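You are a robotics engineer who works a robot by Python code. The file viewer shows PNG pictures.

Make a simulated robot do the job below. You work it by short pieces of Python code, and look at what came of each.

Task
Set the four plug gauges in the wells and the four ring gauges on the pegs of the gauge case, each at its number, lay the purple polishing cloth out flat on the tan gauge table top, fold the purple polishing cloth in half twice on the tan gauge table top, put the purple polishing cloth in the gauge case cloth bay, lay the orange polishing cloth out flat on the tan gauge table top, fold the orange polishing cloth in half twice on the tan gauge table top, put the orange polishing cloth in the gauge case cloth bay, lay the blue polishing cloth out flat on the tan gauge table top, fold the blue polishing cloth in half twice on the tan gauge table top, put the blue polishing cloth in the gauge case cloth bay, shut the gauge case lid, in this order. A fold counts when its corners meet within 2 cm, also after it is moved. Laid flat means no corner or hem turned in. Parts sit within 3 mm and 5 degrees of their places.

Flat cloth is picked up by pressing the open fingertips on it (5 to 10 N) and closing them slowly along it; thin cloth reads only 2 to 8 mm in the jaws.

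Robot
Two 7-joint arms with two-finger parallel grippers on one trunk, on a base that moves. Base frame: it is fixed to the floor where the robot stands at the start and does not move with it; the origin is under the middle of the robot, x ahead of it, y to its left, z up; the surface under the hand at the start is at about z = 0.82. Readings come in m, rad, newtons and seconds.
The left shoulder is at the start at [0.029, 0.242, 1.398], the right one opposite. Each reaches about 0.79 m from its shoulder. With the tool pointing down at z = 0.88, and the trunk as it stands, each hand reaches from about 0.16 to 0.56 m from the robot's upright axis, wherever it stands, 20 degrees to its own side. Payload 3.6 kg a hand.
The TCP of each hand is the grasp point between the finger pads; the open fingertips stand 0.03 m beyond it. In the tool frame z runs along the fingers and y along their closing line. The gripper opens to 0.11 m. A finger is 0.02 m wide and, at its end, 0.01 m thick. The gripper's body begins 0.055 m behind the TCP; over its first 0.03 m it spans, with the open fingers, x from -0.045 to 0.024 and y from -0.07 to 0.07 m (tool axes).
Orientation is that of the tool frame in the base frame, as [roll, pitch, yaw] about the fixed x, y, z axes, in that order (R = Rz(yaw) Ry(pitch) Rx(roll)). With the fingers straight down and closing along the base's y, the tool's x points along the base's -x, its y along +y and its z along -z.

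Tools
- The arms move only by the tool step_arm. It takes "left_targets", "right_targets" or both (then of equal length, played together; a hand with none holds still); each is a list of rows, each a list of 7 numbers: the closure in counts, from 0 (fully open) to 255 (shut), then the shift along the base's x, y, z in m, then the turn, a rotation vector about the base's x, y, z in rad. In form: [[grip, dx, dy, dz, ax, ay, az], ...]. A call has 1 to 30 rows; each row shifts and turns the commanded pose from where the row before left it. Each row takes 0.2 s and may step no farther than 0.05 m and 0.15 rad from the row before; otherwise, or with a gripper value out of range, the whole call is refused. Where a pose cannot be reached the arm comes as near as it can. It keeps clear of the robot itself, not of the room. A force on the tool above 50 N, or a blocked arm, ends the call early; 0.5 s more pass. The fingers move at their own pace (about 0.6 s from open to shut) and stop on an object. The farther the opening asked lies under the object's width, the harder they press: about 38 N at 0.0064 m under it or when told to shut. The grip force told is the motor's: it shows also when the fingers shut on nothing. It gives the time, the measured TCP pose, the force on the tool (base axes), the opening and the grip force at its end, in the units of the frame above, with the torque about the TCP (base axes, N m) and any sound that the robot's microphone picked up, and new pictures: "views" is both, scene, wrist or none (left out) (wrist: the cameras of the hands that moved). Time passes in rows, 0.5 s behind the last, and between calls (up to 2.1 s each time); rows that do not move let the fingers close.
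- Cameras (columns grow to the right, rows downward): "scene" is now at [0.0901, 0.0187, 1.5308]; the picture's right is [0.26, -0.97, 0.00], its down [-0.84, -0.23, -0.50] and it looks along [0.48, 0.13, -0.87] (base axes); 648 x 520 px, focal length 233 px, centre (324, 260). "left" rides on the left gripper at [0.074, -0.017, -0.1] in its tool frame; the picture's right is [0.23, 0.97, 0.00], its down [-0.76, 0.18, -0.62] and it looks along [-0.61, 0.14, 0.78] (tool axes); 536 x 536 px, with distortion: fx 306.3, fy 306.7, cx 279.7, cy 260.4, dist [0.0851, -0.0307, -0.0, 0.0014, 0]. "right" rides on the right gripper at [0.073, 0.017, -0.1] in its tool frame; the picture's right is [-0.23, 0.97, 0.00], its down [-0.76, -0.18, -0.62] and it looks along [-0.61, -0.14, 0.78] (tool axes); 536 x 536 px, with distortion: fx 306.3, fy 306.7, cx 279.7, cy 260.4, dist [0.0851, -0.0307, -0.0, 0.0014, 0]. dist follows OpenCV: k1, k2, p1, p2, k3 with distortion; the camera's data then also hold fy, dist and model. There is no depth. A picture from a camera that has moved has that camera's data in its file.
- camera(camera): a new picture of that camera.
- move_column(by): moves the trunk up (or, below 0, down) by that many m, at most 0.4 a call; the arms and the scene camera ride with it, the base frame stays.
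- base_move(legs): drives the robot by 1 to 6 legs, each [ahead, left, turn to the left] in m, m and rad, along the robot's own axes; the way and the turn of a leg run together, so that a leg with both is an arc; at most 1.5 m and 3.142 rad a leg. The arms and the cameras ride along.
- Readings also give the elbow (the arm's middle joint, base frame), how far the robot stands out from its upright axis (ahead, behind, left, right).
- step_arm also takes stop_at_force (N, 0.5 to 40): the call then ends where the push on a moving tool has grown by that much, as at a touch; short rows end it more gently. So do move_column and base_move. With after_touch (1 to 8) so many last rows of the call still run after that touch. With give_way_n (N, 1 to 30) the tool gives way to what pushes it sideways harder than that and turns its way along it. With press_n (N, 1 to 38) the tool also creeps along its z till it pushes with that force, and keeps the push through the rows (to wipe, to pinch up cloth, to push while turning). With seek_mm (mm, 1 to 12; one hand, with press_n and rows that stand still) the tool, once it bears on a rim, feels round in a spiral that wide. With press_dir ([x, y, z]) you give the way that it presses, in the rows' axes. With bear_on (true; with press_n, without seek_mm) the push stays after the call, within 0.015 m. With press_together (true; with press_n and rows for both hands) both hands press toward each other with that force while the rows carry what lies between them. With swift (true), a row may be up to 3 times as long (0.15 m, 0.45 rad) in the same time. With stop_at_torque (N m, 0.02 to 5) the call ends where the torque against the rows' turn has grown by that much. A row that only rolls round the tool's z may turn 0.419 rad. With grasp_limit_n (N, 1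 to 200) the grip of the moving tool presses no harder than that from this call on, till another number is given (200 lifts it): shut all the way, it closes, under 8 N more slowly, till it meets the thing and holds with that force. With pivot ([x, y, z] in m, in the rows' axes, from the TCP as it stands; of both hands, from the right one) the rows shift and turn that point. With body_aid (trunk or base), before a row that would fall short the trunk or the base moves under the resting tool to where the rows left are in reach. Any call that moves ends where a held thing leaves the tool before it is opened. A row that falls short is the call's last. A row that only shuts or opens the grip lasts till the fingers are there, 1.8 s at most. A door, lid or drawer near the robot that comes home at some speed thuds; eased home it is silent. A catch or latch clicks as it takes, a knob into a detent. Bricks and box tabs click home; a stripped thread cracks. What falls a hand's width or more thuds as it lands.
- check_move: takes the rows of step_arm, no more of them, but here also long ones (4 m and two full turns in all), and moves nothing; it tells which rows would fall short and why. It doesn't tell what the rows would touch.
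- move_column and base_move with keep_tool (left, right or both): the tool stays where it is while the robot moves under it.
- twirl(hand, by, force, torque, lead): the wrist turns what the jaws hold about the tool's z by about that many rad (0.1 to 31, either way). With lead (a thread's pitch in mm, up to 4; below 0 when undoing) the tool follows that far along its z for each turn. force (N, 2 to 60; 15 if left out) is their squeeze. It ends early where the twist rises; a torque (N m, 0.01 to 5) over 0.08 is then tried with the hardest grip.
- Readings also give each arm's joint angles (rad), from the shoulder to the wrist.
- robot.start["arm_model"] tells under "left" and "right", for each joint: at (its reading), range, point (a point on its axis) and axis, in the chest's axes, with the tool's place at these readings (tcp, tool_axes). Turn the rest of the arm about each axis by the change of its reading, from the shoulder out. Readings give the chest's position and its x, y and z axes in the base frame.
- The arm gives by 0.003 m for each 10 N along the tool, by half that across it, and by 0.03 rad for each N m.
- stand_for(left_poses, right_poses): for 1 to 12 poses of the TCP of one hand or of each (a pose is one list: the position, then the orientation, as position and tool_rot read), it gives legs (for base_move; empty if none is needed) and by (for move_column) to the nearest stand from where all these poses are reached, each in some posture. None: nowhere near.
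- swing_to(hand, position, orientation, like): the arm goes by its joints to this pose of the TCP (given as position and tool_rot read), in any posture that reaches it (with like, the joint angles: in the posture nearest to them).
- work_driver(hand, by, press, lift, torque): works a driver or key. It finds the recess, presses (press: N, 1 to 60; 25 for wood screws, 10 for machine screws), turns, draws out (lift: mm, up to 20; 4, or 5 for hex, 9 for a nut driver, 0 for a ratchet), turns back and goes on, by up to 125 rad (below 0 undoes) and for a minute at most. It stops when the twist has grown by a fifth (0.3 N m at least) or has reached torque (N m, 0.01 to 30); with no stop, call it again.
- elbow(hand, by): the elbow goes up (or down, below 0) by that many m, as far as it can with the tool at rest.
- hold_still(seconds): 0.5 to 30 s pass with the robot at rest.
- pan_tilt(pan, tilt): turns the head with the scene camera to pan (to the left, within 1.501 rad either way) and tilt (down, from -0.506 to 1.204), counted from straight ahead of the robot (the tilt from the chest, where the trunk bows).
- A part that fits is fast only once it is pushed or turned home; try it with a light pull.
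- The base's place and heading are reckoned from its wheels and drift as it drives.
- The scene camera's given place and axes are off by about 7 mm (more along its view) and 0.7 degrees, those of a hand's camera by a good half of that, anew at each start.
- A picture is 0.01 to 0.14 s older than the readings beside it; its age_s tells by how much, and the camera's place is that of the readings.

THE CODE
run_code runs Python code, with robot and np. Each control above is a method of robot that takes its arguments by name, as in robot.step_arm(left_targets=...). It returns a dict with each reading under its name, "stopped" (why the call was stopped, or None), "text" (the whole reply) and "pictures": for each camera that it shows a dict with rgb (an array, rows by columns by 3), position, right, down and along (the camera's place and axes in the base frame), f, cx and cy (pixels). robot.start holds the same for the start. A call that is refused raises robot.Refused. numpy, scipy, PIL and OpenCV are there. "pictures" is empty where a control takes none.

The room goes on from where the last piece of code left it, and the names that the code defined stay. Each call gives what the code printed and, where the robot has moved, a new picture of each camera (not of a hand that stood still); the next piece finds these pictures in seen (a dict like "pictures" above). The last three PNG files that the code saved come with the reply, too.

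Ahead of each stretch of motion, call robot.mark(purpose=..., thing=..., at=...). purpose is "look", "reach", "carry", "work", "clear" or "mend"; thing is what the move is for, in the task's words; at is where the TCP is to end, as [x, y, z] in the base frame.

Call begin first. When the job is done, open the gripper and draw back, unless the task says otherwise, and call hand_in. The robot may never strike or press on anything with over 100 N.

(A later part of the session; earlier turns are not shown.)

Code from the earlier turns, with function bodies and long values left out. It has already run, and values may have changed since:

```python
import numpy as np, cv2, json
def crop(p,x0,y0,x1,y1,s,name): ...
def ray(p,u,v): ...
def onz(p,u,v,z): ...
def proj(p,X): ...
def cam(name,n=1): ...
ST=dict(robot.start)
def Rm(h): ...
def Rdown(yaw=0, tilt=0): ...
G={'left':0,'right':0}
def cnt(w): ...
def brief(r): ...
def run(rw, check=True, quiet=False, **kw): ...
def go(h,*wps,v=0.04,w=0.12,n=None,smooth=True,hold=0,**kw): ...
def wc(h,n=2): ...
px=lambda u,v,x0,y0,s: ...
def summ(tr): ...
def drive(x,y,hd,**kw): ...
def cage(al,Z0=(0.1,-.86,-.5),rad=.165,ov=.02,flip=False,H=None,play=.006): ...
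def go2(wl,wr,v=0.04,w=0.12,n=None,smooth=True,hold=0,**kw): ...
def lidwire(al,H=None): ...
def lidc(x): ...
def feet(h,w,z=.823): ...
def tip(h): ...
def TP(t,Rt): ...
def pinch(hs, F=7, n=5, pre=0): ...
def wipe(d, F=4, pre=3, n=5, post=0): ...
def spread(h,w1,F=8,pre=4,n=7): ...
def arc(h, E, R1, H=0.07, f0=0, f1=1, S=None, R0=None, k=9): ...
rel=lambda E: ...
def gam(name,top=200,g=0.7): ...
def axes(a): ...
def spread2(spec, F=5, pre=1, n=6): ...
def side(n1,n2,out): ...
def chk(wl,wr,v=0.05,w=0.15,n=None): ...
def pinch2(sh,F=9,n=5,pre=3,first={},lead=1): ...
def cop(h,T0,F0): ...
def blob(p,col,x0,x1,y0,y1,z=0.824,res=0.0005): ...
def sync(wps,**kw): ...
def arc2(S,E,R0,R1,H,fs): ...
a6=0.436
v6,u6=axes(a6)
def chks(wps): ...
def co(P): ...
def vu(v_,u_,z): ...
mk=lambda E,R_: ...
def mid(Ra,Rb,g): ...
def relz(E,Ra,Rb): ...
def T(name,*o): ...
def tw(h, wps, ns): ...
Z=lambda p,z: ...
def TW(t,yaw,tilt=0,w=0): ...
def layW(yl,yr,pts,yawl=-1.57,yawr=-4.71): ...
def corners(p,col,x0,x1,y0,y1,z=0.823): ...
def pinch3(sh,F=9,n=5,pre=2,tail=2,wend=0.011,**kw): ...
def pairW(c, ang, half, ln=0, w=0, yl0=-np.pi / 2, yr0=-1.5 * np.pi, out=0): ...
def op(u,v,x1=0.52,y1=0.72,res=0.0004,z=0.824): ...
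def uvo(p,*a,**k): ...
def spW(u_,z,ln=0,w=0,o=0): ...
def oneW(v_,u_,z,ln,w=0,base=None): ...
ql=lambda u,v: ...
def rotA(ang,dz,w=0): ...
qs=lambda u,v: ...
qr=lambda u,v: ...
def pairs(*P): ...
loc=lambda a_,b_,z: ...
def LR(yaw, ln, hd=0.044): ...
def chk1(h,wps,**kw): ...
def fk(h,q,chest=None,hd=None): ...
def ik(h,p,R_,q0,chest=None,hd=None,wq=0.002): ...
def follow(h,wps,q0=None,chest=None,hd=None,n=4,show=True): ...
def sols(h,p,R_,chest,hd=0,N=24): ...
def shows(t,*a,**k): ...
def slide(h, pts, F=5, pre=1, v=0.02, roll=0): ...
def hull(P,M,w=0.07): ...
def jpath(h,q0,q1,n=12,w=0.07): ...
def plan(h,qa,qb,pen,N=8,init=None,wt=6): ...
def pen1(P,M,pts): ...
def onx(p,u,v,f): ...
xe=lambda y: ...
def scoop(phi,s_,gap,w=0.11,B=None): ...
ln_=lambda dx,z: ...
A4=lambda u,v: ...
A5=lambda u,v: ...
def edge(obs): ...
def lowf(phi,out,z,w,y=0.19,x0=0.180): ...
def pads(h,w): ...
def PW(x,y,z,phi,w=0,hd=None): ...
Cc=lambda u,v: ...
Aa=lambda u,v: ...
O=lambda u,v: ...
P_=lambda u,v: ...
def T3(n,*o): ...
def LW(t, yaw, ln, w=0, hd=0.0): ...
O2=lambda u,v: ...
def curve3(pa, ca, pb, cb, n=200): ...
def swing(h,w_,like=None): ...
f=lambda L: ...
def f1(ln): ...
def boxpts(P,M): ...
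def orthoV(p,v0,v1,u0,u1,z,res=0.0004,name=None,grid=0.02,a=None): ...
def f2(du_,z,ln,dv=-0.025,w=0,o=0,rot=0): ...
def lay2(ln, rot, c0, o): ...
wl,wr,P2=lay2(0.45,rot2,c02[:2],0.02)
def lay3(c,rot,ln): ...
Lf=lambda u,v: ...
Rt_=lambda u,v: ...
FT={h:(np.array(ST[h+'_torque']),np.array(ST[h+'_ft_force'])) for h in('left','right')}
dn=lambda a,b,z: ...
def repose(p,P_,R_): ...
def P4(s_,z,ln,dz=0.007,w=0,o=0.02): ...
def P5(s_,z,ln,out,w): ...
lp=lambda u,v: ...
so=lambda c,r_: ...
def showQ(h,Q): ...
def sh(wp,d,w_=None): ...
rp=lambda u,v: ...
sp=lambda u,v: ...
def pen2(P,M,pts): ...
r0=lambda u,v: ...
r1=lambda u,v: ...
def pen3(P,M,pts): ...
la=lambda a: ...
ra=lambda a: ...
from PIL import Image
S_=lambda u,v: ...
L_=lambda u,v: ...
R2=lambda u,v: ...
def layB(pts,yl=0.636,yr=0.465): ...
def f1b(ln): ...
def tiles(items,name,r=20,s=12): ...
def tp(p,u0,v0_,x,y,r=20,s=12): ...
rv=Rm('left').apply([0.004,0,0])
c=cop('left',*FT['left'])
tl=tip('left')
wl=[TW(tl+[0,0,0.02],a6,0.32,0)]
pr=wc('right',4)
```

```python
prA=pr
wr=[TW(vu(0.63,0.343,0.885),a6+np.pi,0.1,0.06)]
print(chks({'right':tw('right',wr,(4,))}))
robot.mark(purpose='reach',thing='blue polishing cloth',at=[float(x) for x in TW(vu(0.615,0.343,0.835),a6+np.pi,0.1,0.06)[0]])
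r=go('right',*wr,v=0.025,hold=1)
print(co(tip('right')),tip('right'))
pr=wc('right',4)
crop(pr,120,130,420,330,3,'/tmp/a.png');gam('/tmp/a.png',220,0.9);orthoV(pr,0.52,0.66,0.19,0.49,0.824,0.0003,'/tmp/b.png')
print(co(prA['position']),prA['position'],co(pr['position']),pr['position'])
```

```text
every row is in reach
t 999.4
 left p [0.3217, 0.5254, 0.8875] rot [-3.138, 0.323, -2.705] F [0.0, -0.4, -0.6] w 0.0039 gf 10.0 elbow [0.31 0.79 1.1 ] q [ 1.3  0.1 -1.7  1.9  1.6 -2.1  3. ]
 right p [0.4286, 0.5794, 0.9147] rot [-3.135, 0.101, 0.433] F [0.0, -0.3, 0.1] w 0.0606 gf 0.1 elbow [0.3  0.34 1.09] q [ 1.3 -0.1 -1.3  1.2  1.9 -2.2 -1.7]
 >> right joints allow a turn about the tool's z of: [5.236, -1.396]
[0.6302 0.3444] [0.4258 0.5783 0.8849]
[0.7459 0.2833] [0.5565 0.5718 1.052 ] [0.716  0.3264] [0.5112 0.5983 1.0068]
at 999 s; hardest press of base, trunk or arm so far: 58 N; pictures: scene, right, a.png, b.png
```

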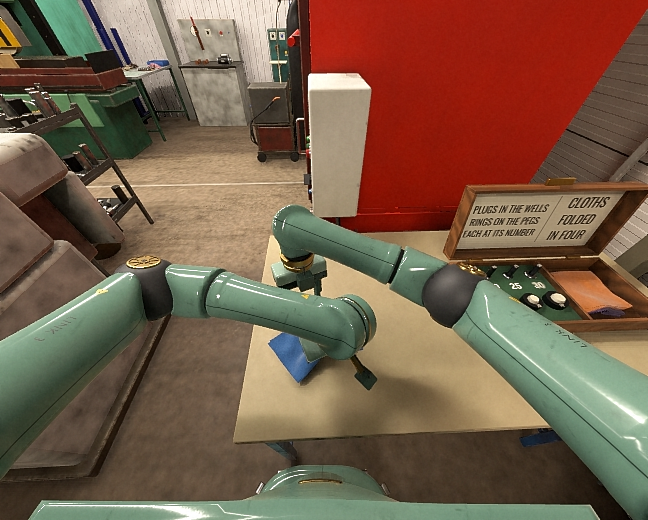

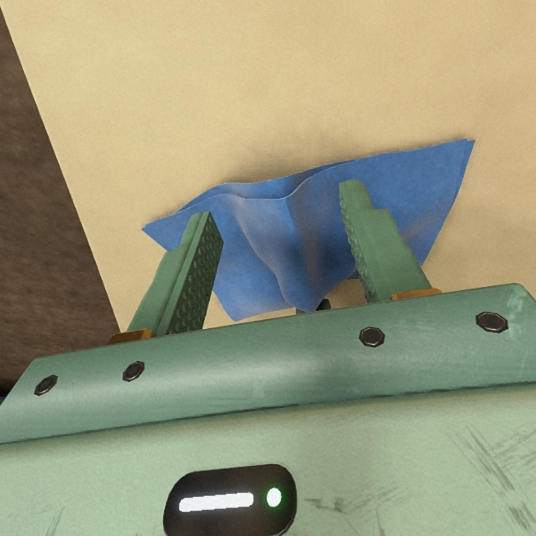

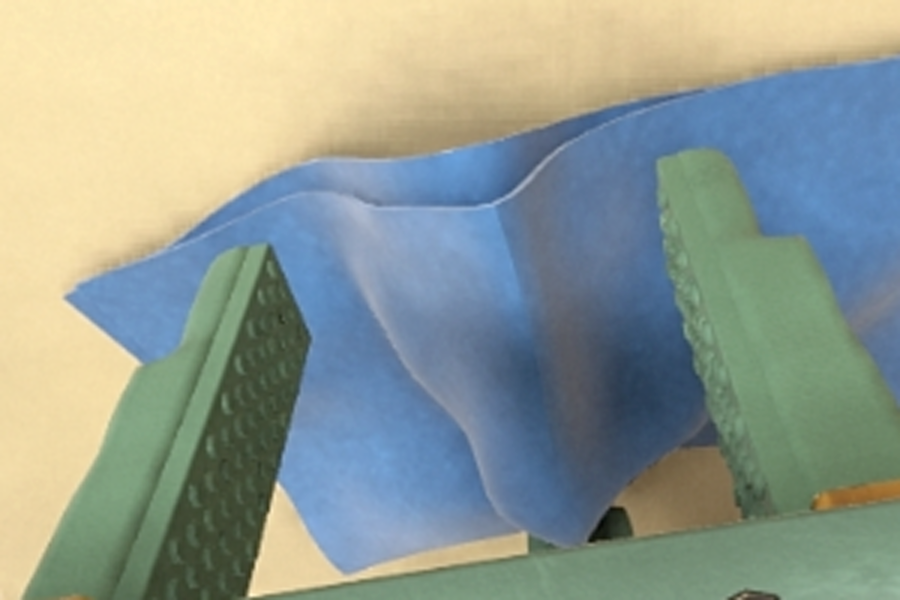

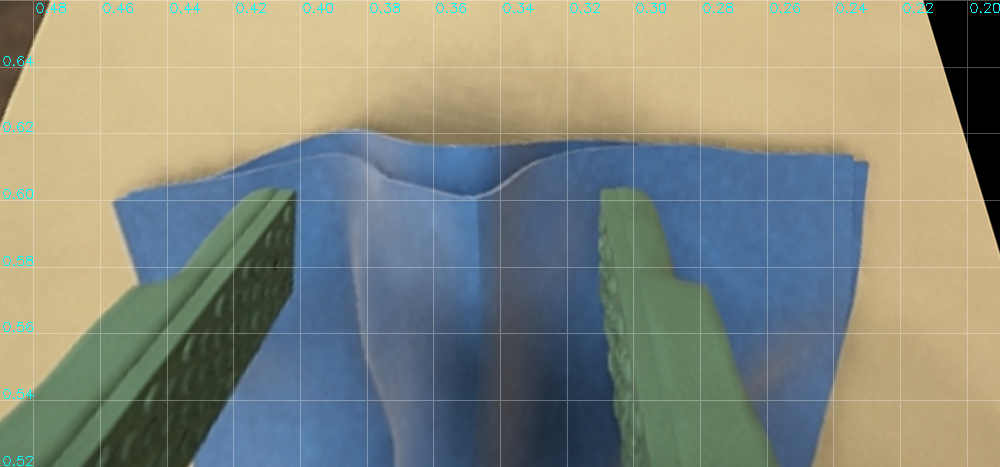

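```python
wr=[TW(vu(0.622,0.3445,0.86),a6+np.pi,0.1,0.064),TW(vu(0.6145,0.3445,0.833),a6+np.pi,0.1,0.064)]
r=go('right',*wr,v=0.016,hold=1)
print(co(tip('right')),tip('right'))
pr=wc('right',4)
crop(pr,120,130,420,330,3,'/tmp/a.png');gam('/tmp/a.png',220,0.9);orthoV(pr,0.52,0.66,0.19,0.49,0.824,0.0003,'/tmp/b.png')
```

```text
t 1000.9
 left p [0.3217, 0.5253, 0.8875] rot [-3.138, 0.324, -2.705] F [0.0, -0.5, -0.6] w 0.0039 gf 10.1 elbow [0.31 0.79 1.1 ] q [ 1.3  0.1 -1.7  1.9  1.6 -2.1  3. ]
 right p [0.4141, 0.5726, 0.8626] rot [3.138, 0.096, 0.44] F [-0.3, -0.4, 0.5] w 0.0637 gf 0.0 elbow [0.29 0.33 1.06] q [ 1.2 -0.  -1.3  1.2  1.7 -2.1 -1.7]
 >> right joints allow a turn about the tool's z of: [4.887, -1.222]
[0.6143 0.344 ] [0.4115 0.5713 0.8327]
at 1001 s; hardest press of base, trunk or arm so far: 58 N; pictures: scene, right, a.png, b.png
```

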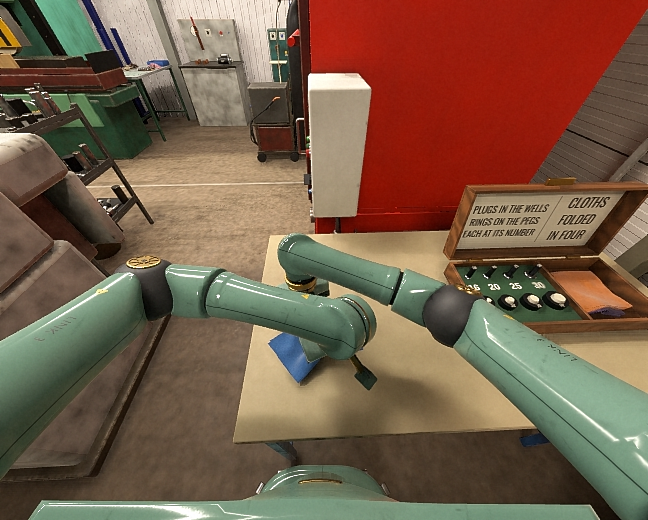

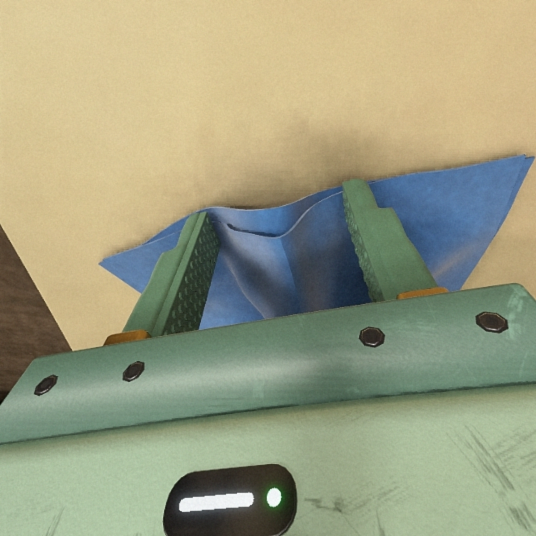

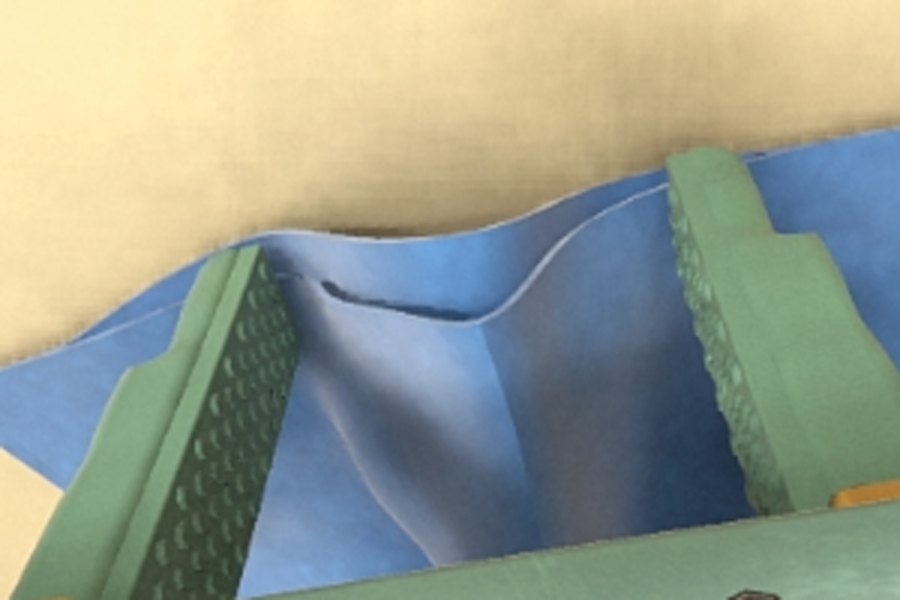

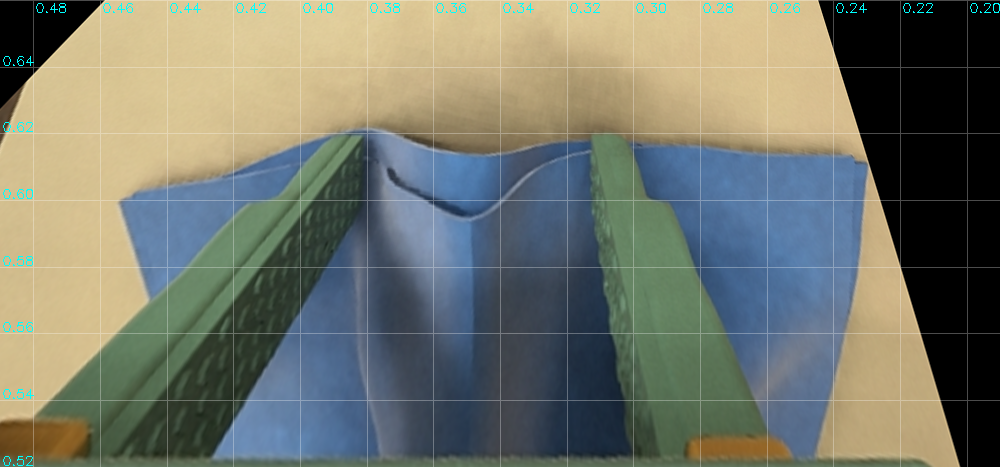

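```python
gs=list(np.linspace(G['right'],cnt(0.012),6))[1:]+[255.,255.]
r=run({'right':[[float(g),0,0,0,0,0,0] for g in gs]},check=False)
print(co(tip('right')),tip('right'))
pr=wc('right',4);pl=wc('left',3)
crop(pr,120,130,420,330,3,'/tmp/a.png');gam('/tmp/a.png',220,0.9);orthoV(pr,0.52,0.66,0.19,0.49,0.824,0.0003,'/tmp/b.png')
```

```text
t 1009.0
 left p [0.3217, 0.5253, 0.8875] rot [-3.138, 0.323, -2.705] F [0.2, -0.4, -0.6] w 0.0039 gf 10.0 elbow [0.31 0.79 1.1 ] q [ 1.3  0.1 -1.7  1.9  1.6 -2.1  3. ]
 right p [0.4144, 0.5726, 0.8629] rot [3.14, 0.101, 0.44] F [-0.5, 0.1, 0.4] w 0.0112 gf 35.4 elbow [0.29 0.33 1.06] q [ 1.2 -0.  -1.3  1.2  1.7 -2.1 -1.7]
 >> right joints allow a turn about the tool's z of: [4.887, -1.222]
[0.6144 0.344 ] [0.4117 0.5713 0.8331]
at 1009 s; hardest press of base, trunk or arm so far: 58 N; pictures: scene, right, a.png, b.png
```

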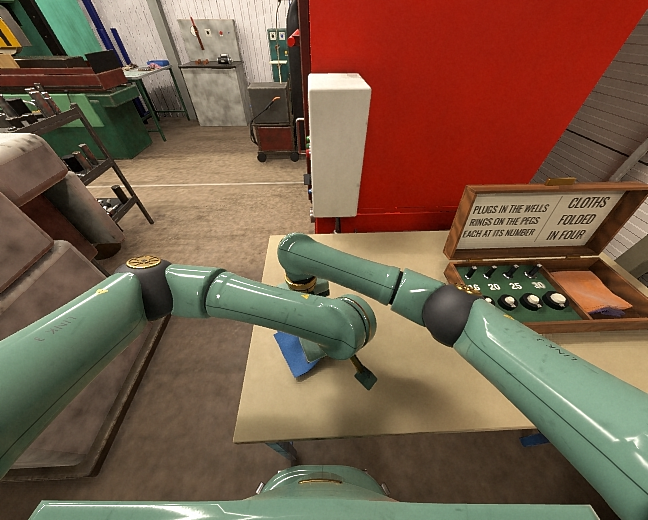

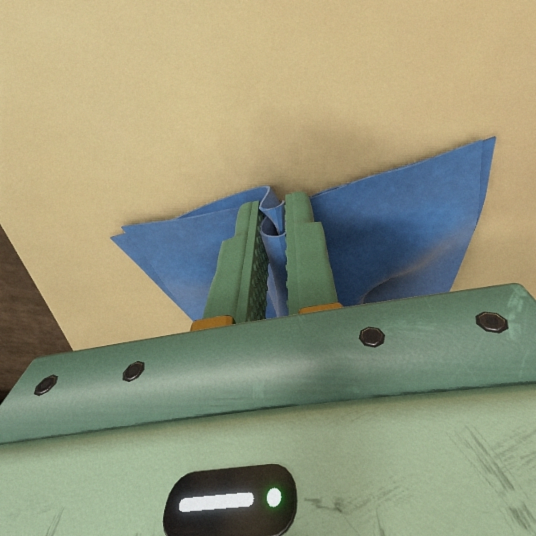

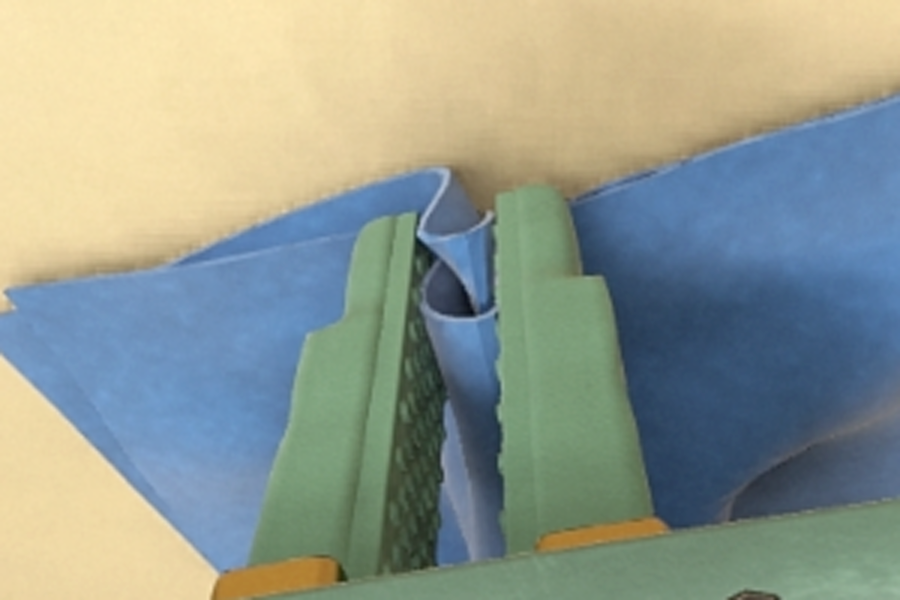

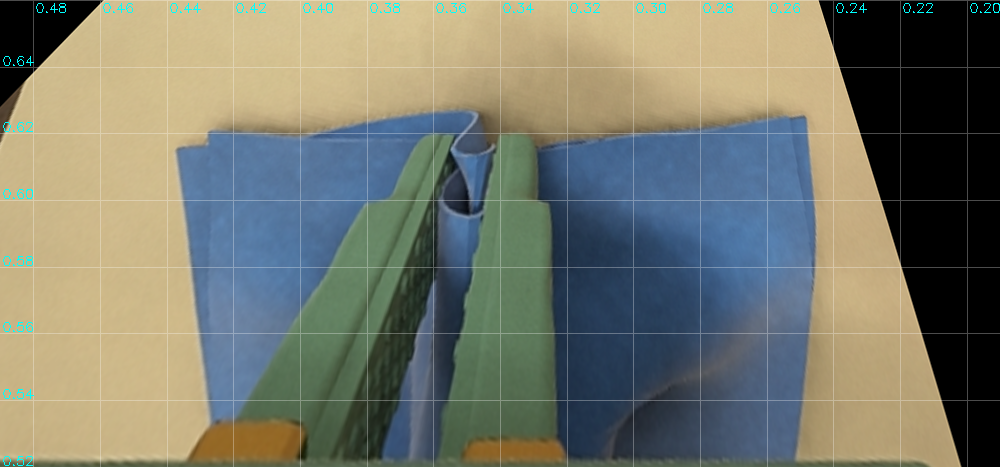

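```python
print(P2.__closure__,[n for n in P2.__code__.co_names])
tR0=tip('right');tL0=Z(tR0-v6*0.092,tR0[2]);RL0=Rdown(a6,0.06);RR0=Rm('right');rot=-0.30;c0=np.array([0.325,0.625,0]);vr,ur=axes(a6+rot)
cn=(tip('left')+tip('right'))/2;cm=(Z(cn,0)+Z(c0,0))/2
Pl=[P2(cn,0.88,0,0,0),P2(cm,0.94,.08,.01,rot/2),P2(c0,0.96,.25,.015,rot)]
wl=[p[0] for p in Pl];wr=[p[1] for p in Pl]
S={'left':tw('left',wl,(5,5,5)),'right':tw('right',wr,(5,5,5))};print(chks(S))
for a,b in zip(S['left'],S['right']): print(np.round(np.linalg.norm((a[0]+a[1].apply([0,0,.03]))-(b[0]+b[1].apply([0,0,.03]))),4),end=' ')
lay=[(-.022,.942,.36),(-.015,.935,.38),(.03,.924,.38),(.07,.913,.36),(.10,.897,.34),(.13,.876,.33,.006),(.155,.857,.32,.004),(.172,.846,.3,.002),(.186,.843,.3,.001),(.193,.838,.34,0),(.205,.833,.38,0)]
Py=[P4(*x) for x in lay]
S2={'left':tw('left',wl+[p[0] for p in Py],(3,3,3)+(1,)*11),'right':tw('right',wr+[p[1] for p in Py],(3,3,3)+(1,)*11)};print(chks(S2))
```

```text
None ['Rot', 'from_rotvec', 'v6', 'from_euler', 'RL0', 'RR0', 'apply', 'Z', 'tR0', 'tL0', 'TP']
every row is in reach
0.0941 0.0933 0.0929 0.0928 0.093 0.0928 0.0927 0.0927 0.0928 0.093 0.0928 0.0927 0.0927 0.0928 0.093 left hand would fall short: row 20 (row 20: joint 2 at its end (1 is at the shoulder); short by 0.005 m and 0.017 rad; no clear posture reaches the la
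at 1009 s; hardest press of base, trunk or arm so far: 58 N; pictures: scene
```

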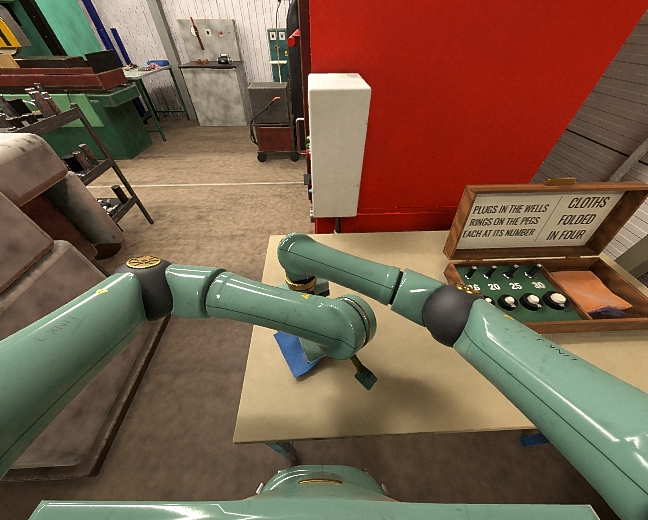

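```python
robot.mark(purpose='work',thing='blue polishing cloth',at=[float(x) for x in Py[-2][1][0]])
r=sync(S)
print(tip('left'),tip('right'))
pl=wc('left',2);pr=wc('right',2);ps=cam('scene',2)
crop(pl,170,60,370,260,4,'/tmp/a.png');gam('/tmp/a.png',200,0.7)
crop(pr,170,60,370,260,4,'/tmp/b.png');gam('/tmp/b.png',220,0.9);side('/tmp/a.png','/tmp/b.png','/tmp/c.png')
crop(ps,220,260,360,400,6,'/tmp/d.png')
```

```text
t 1012.6
 left p [0.2785, 0.6113, 0.9887] rot [2.892, 0.059, -3.021] F [-0.1, -0.4, -0.4] w 0.0039 gf 9.5 elbow [0.32 0.85 1.19] q [ 1.6  0.3 -1.7  2.2  2.3 -2.2  2.7]
 right p [0.3752, 0.6243, 0.9892] rot [-2.892, 0.114, 0.165] F [-0.2, -0.4, -0.3] w 0.0044 gf 10.1 elbow [0.31 0.31 1.11] q [ 1.3  0.  -1.2  1.5  2.  -2.  -1.3]
 >> left joints allow a turn about the tool's z of: [6.109, -1.571]
 >> right joints allow a turn about the tool's z of: [5.061, -2.094]
[0.2793 0.6189 0.9597] [0.3707 0.6311 0.9603]
at 1013 s; hardest press of base, trunk or arm so far: 58 N; pictures: scene, right, left, c.png, d.png
```

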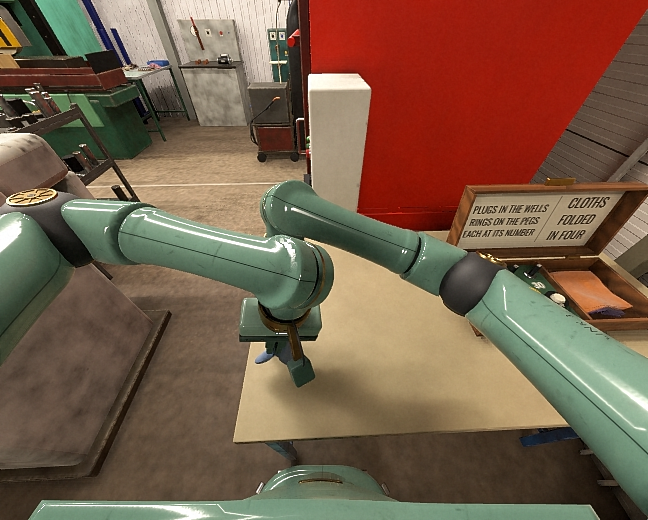

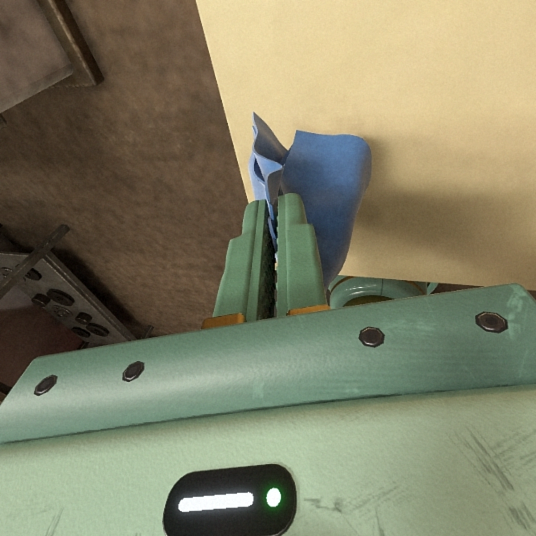

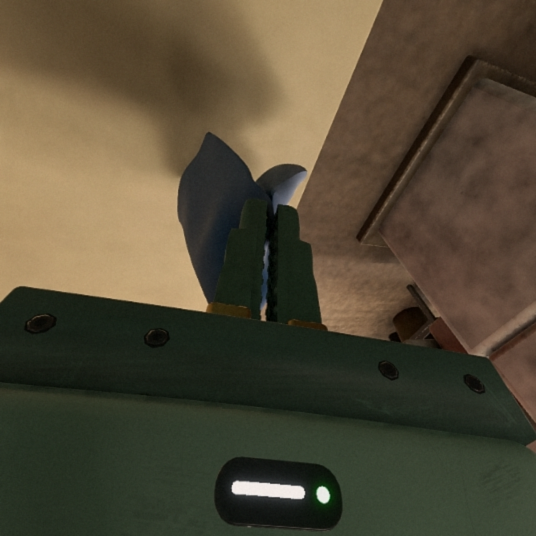

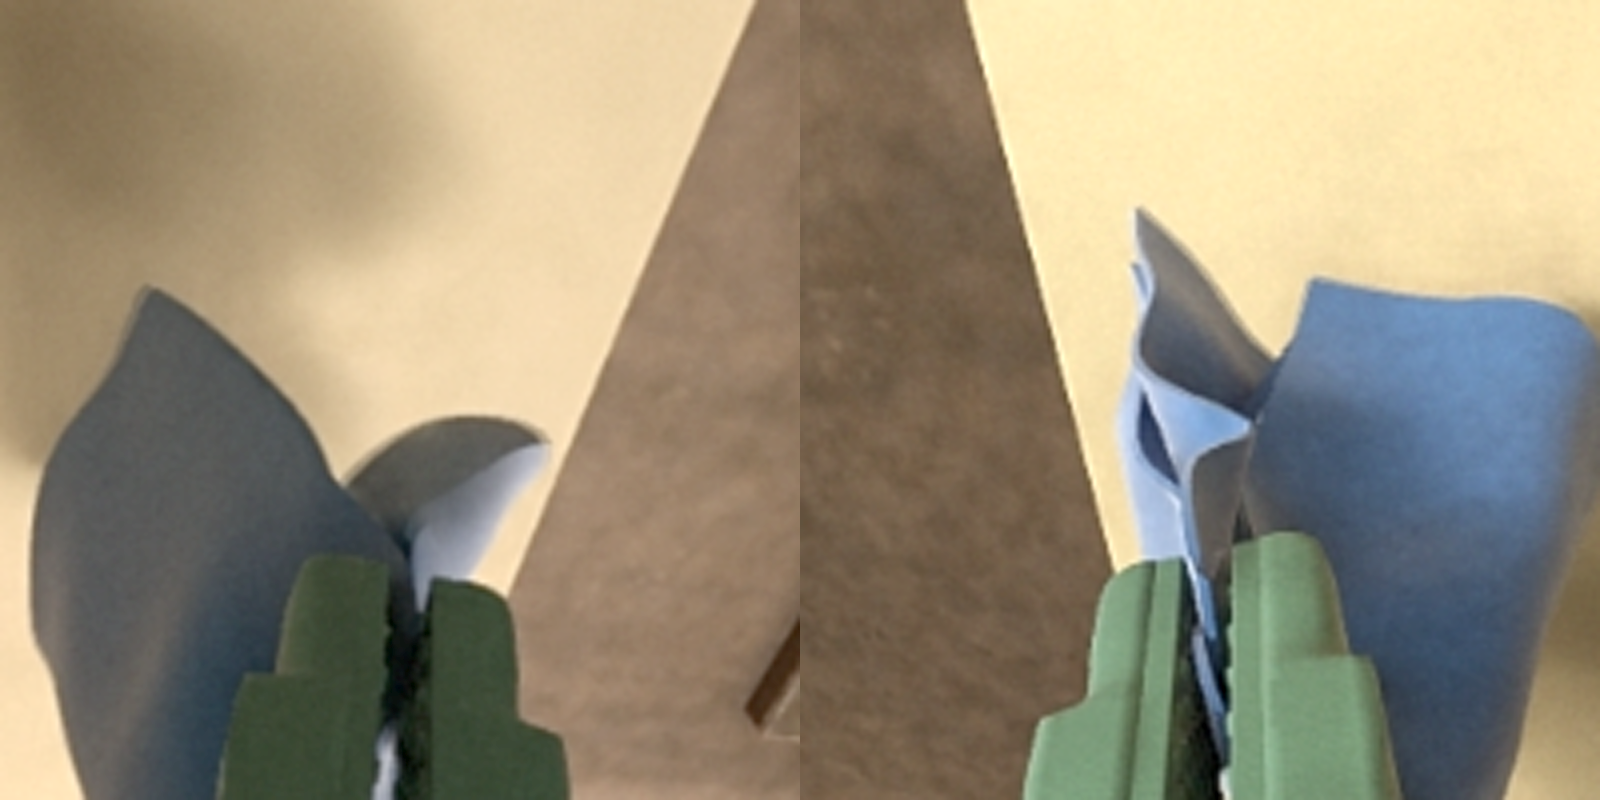

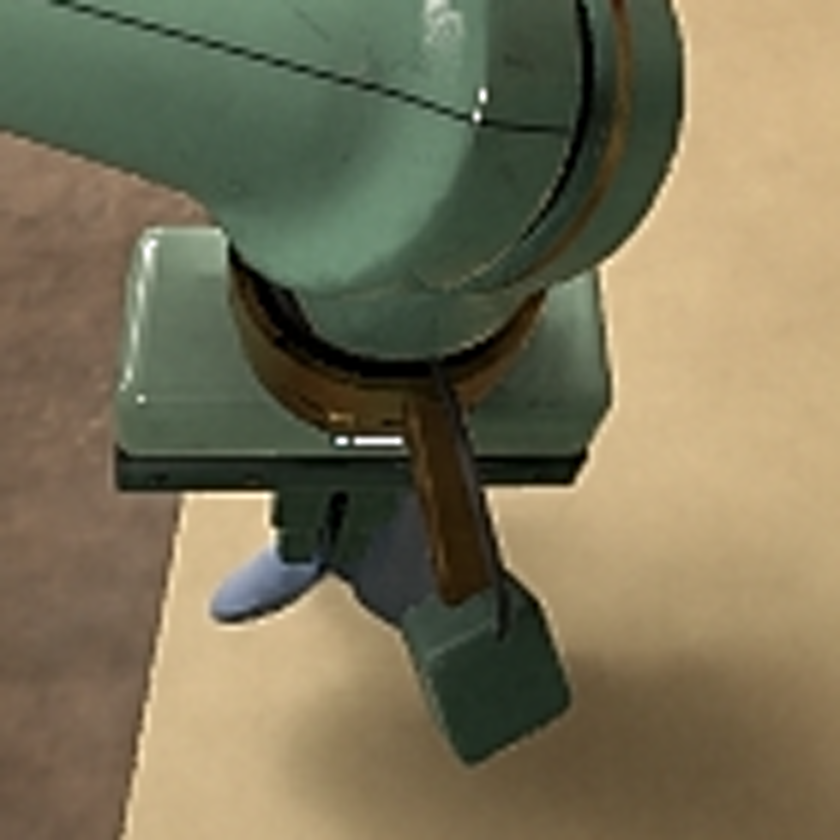

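```python
L_=lambda u,v:(pl,*px(u,v,170,60,4));R2=lambda u,v:(pr,*px(u-800,v,170,60,4));S_=lambda u,v:(ps,*px(u,v,220,260,6))
T3('lipL',L_(548,440),S_(213,615))
for q in [(1312,280),(1450,298),(1540,300),(1590,335),(1600,400)]:
    T3('lipR '+str(q),L_(148,287),R2(*q))
for q in [(35,500),(35,630),(60,440),(110,360),(148,287)]:
    T3('C '+str(q),L_(*q),R2(1312,280))
def ov(p,pts,name,box,s=4):
    crop(p,*box,s,name);im=np.array(Image.open(name))
    for P_,t in pts:
        u,v=proj(p,np.array([P_]))[0];c=(int((u-box[0]+.5)*s),int((v-box[1]+.5)*s));cv2.circle(im,c,3,(255,0,0),-1);cv2.putText(im,t,(c[0]+4,c[1]),0,0.4,(255,255,0),1)
    Image.fromarray(im).save(name)
for nm,o in(('C',R2(1312,280)),('A',R2(1138,208)),('D',R2(1132,262))):
    O,d=ray(*o)
    for z in(0.88,0.87,0.86,0.85):
        X=O+d*(z-O[2])/d[2];print(nm,X.round(3),np.linalg.norm(X-tip('right')).round(3))
```

```text
lipL [0.2893 0.6746 0.869 ] [0.0014, 0.0014]
lipR (1312, 280) [0.3226 0.6349 0.7672] [0.0244, 0.0244]
lipR (1450, 298) [0.319  0.6175 0.7679] [0.0073, 0.0073]
lipR (1540, 300) [0.3184 0.6063 0.7709] [0.0034, 0.0034]
lipR (1590, 335) [0.3146 0.5992 0.7833] [0.0088, 0.0088]
lipR (1600, 400) [0.308  0.5961 0.8008] [0.0093, 0.0093]
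C (35, 500) [0.3512 0.6165 0.8317] [0.0296, 0.0296]
C (35, 630) [0.3647 0.6147 0.8588] [0.0259, 0.0259]
C (60, 440) [0.344  0.6204 0.8158] [0.029, 0.029]
C (110, 360) [0.3332 0.6282 0.7909] [0.0263, 0.0263]
C (148, 287) [0.3226 0.6349 0.7672] [0.0244, 0.0244]
C [0.375 0.637 0.88 ] 0.081
C [0.37  0.639 0.87 ] 0.091
C [0.365 0.641 0.86 ] 0.101
C [0.361 0.643 0.85 ] 0.111
A [0.386 0.664 0.88 ] 0.088
A [0.382 0.668 0.87 ] 0.098
A [0.377 0.671 0.86 ] 0.108
A [0.373 0.674 0.85 ] 0.119
D [0.377 0.666 0.88 ] 0.088
D [0.373 0.67  0.87 ] 0.098
D [0.368 0.674 0.86 ] 0.109
D [0.364 0.677 0.85 ] 0.12
at 1013 s; hardest press of base, trunk or arm so far: 58 N; pictures: none, as the robot has not moved
```

```python
lay=[(-.008,.945,.34),(.018,.926,.38),(.058,.913,.36),(.088,.897,.34),(.118,.876,.33,.006),(.143,.857,.32,.004),(.160,.848,.3,.002)]
Py=[P4(*x) for x in lay];ns=(2,2,3,2,3,2,2)
S2={'left':tw('left',[p[0] for p in Py],ns),'right':tw('right',[p[1] for p in Py],ns)};c=chks(S2);print(c)
if 'every' in c:
    r=sync(S2)
    print(tip('left'),tip('right'))
    pl=wc('left',3);pr=wc('right',3);ps=cam('scene',3)
    crop(pl,220,130,480,330,4,'/tmp/a.png');gam('/tmp/a.png',200,0.7)
    crop(pr,60,130,320,330,4,'/tmp/b.png');gam('/tmp/b.png',220,0.9)
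    crop(ps,250,280,390,420,6,'/tmp/d.png')
```

```text
every row is in reach
t 1017.3
 left p [0.2983, 0.4509, 0.8789] rot [2.838, 0.075, -3.03] F [0.0, 0.1, -0.2] w 0.0039 gf 10.4 elbow [0.3  0.68 1.12] q [ 1.4 -0.2 -1.8  1.4  2.  -2.1  2.5]
 right p [0.3977, 0.4644, 0.874] rot [-2.843, 0.108, 0.173] F [-0.2, 0.0, -0.1] w 0.0044 gf 9.7 elbow [0.25 0.19 1.03] q [ 1.   0.4 -1.1  1.6  1.8 -1.9 -1.7]
 >> left joints allow a turn about the tool's z of: [5.76, -0.698]
 >> right joints allow a turn about the tool's z of: [5.411, -1.396]
[0.2994 0.4601 0.8504] [0.3931 0.4726 0.8455]
at 1017 s; hardest press of base, trunk or arm so far: 58 N; pictures: scene, right, left, a.png, b.png, d.png
```

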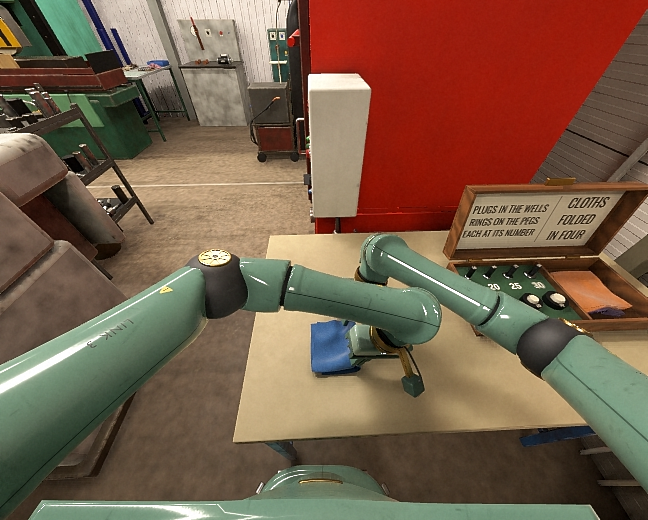

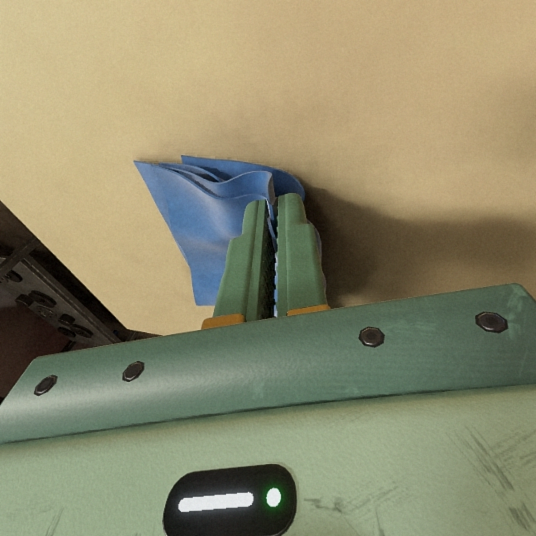

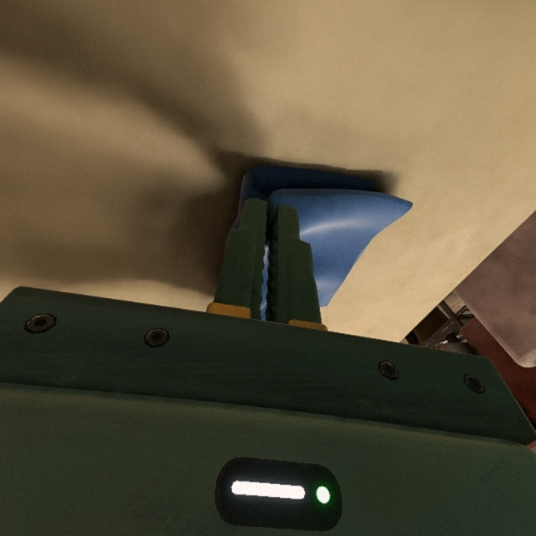

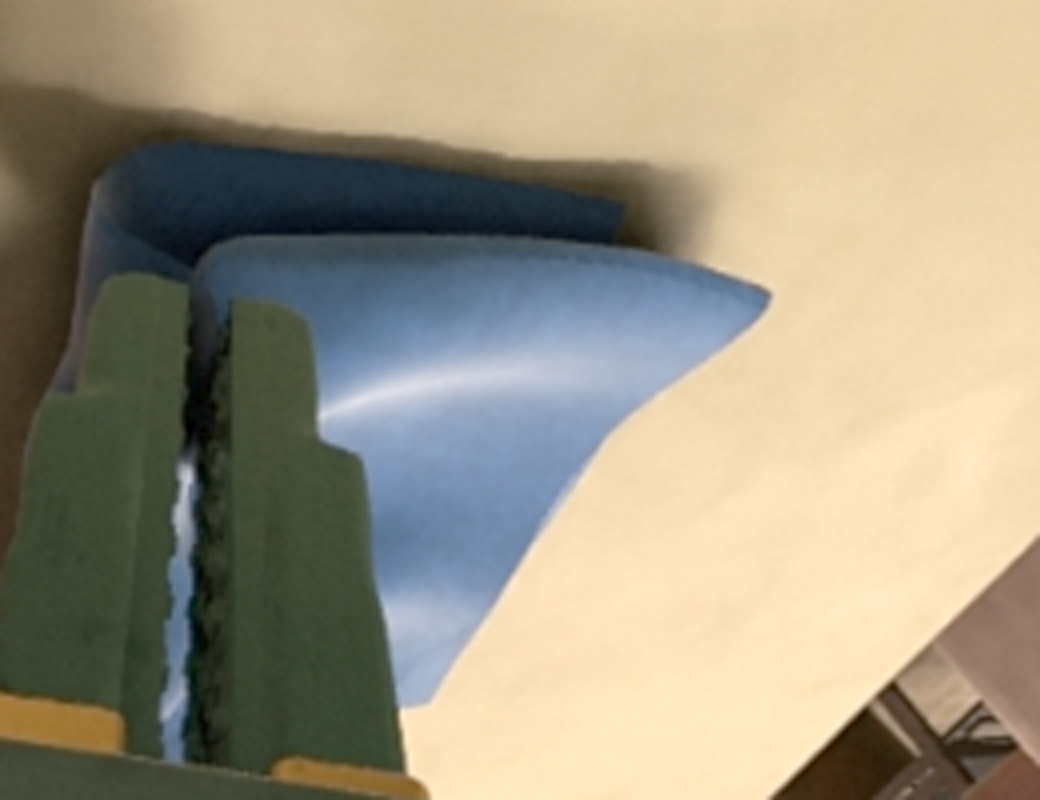

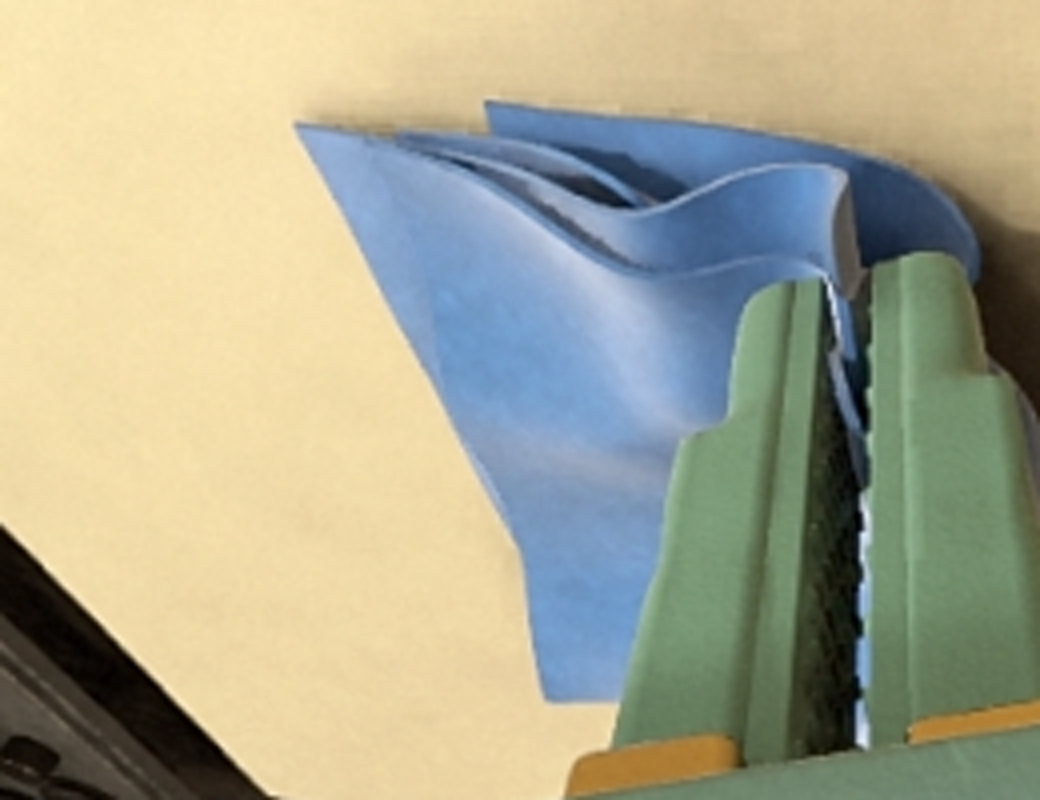

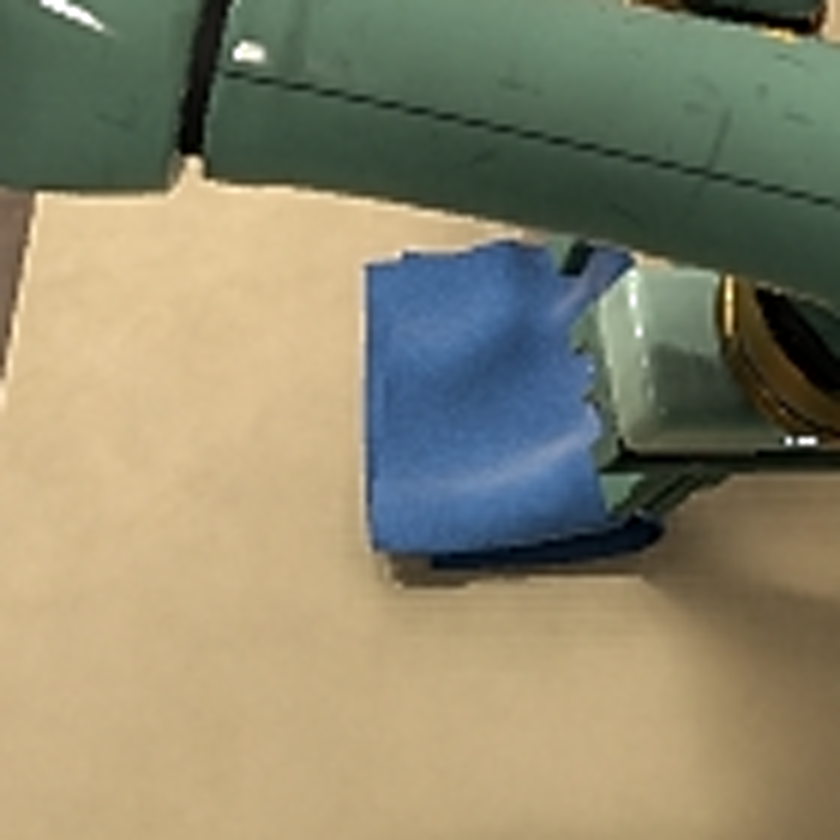

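```python
def cr(P): return np.round([P@vr,P@ur,P[2]],4)
R2=lambda u,v:(pr,*px(u,v,60,130,4));L_=lambda u,v:(pl,*px(u,v,220,130,4));S_=lambda u,v:(ps,*px(u,v,250,280,6))
for nm,q,z in(('A',(295,123),.826),('D',(365,138),.828),('B',(395,134),.824),('C',(484,101),.822)): print(nm,cr(onz(*R2(*q),z)))
print(cr(T3('lip top',L_(772,295),R2(543,700),S_(374,550))))
print(cr(T3('lip bot',L_(627,205),S_(432,566))),cr(onz(*L_(627,205),.823)))
print(cr(tip('left')),cr(tip('right')))
```

```text
A [0.4769 0.5016 0.826 ]
D [0.4751 0.4896 0.828 ]
B [0.4733 0.4882 0.824 ]
C [0.476  0.4731 0.822 ]
lip top [0.2832 0.5569 0.8375] [0.0015, 0.0013, 0.0004]
[0.3561 0.5133 0.8375]
lip bot [0.2829 0.5367 0.8188] [0.0011, 0.0011]
[0.3531 0.4934 0.8188] [0.3496 0.4898 0.823 ]
[0.359  0.4152 0.8504] [0.4536 0.4149 0.8455]
at 1017 s; hardest press of base, trunk or arm so far: 58 N; pictures: none, as the robot has not moved
```

```python
lay=[(.174,.843,.3,.001),(.186,.839,.32,0)]
Py=[P4(*x) for x in lay];ns=(2,2)
S2={'left':tw('left',[p[0] for p in Py],ns),'right':tw('right',[p[1] for p in Py],ns)};c=chks(S2);print(c)
def look2():
    global pl,pr,ps
    pl=wc('left',3);pr=wc('right',3);ps=cam('scene',3)
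    crop(pl,220,130,480,330,4,'/tmp/a.png');gam('/tmp/a.png',200,0.7)
    crop(pr,60,130,320,330,4,'/tmp/b.png');gam('/tmp/b.png',220,0.9)
    crop(ps,250,280,390,420,6,'/tmp/d.png')
if 'every' in c:
    r=sync(S2)
    print(cr(tip('left')),cr(tip('right')));look2()
```

```text
every row is in reach
t 1018.6
 left p [0.3041, 0.4256, 0.868] rot [2.826, 0.065, -3.03] F [0.1, -0.3, -0.3] w 0.0039 gf 9.4 elbow [0.29 0.65 1.11] q [ 1.4 -0.3 -1.8  1.2  2.  -2.1  2.5]
 right p [0.4017, 0.4392, 0.8674] rot [-2.825, 0.113, 0.185] F [-0.5, -0.3, -0.2] w 0.0044 gf 9.8 elbow [0.24 0.17 1.03] q [ 1.   0.5 -1.1  1.6  1.8 -1.9 -1.8]
 >> left joints allow a turn about the tool's z of: [5.76, -0.698]
 >> right joints allow a turn about the tool's z of: [4.887, -1.222]
[0.3611 0.3897 0.8395] [0.4539 0.3899 0.8391]
at 1019 s; hardest press of base, trunk or arm so far: 58 N; pictures: scene, right, left, a.png, b.png, d.png
```

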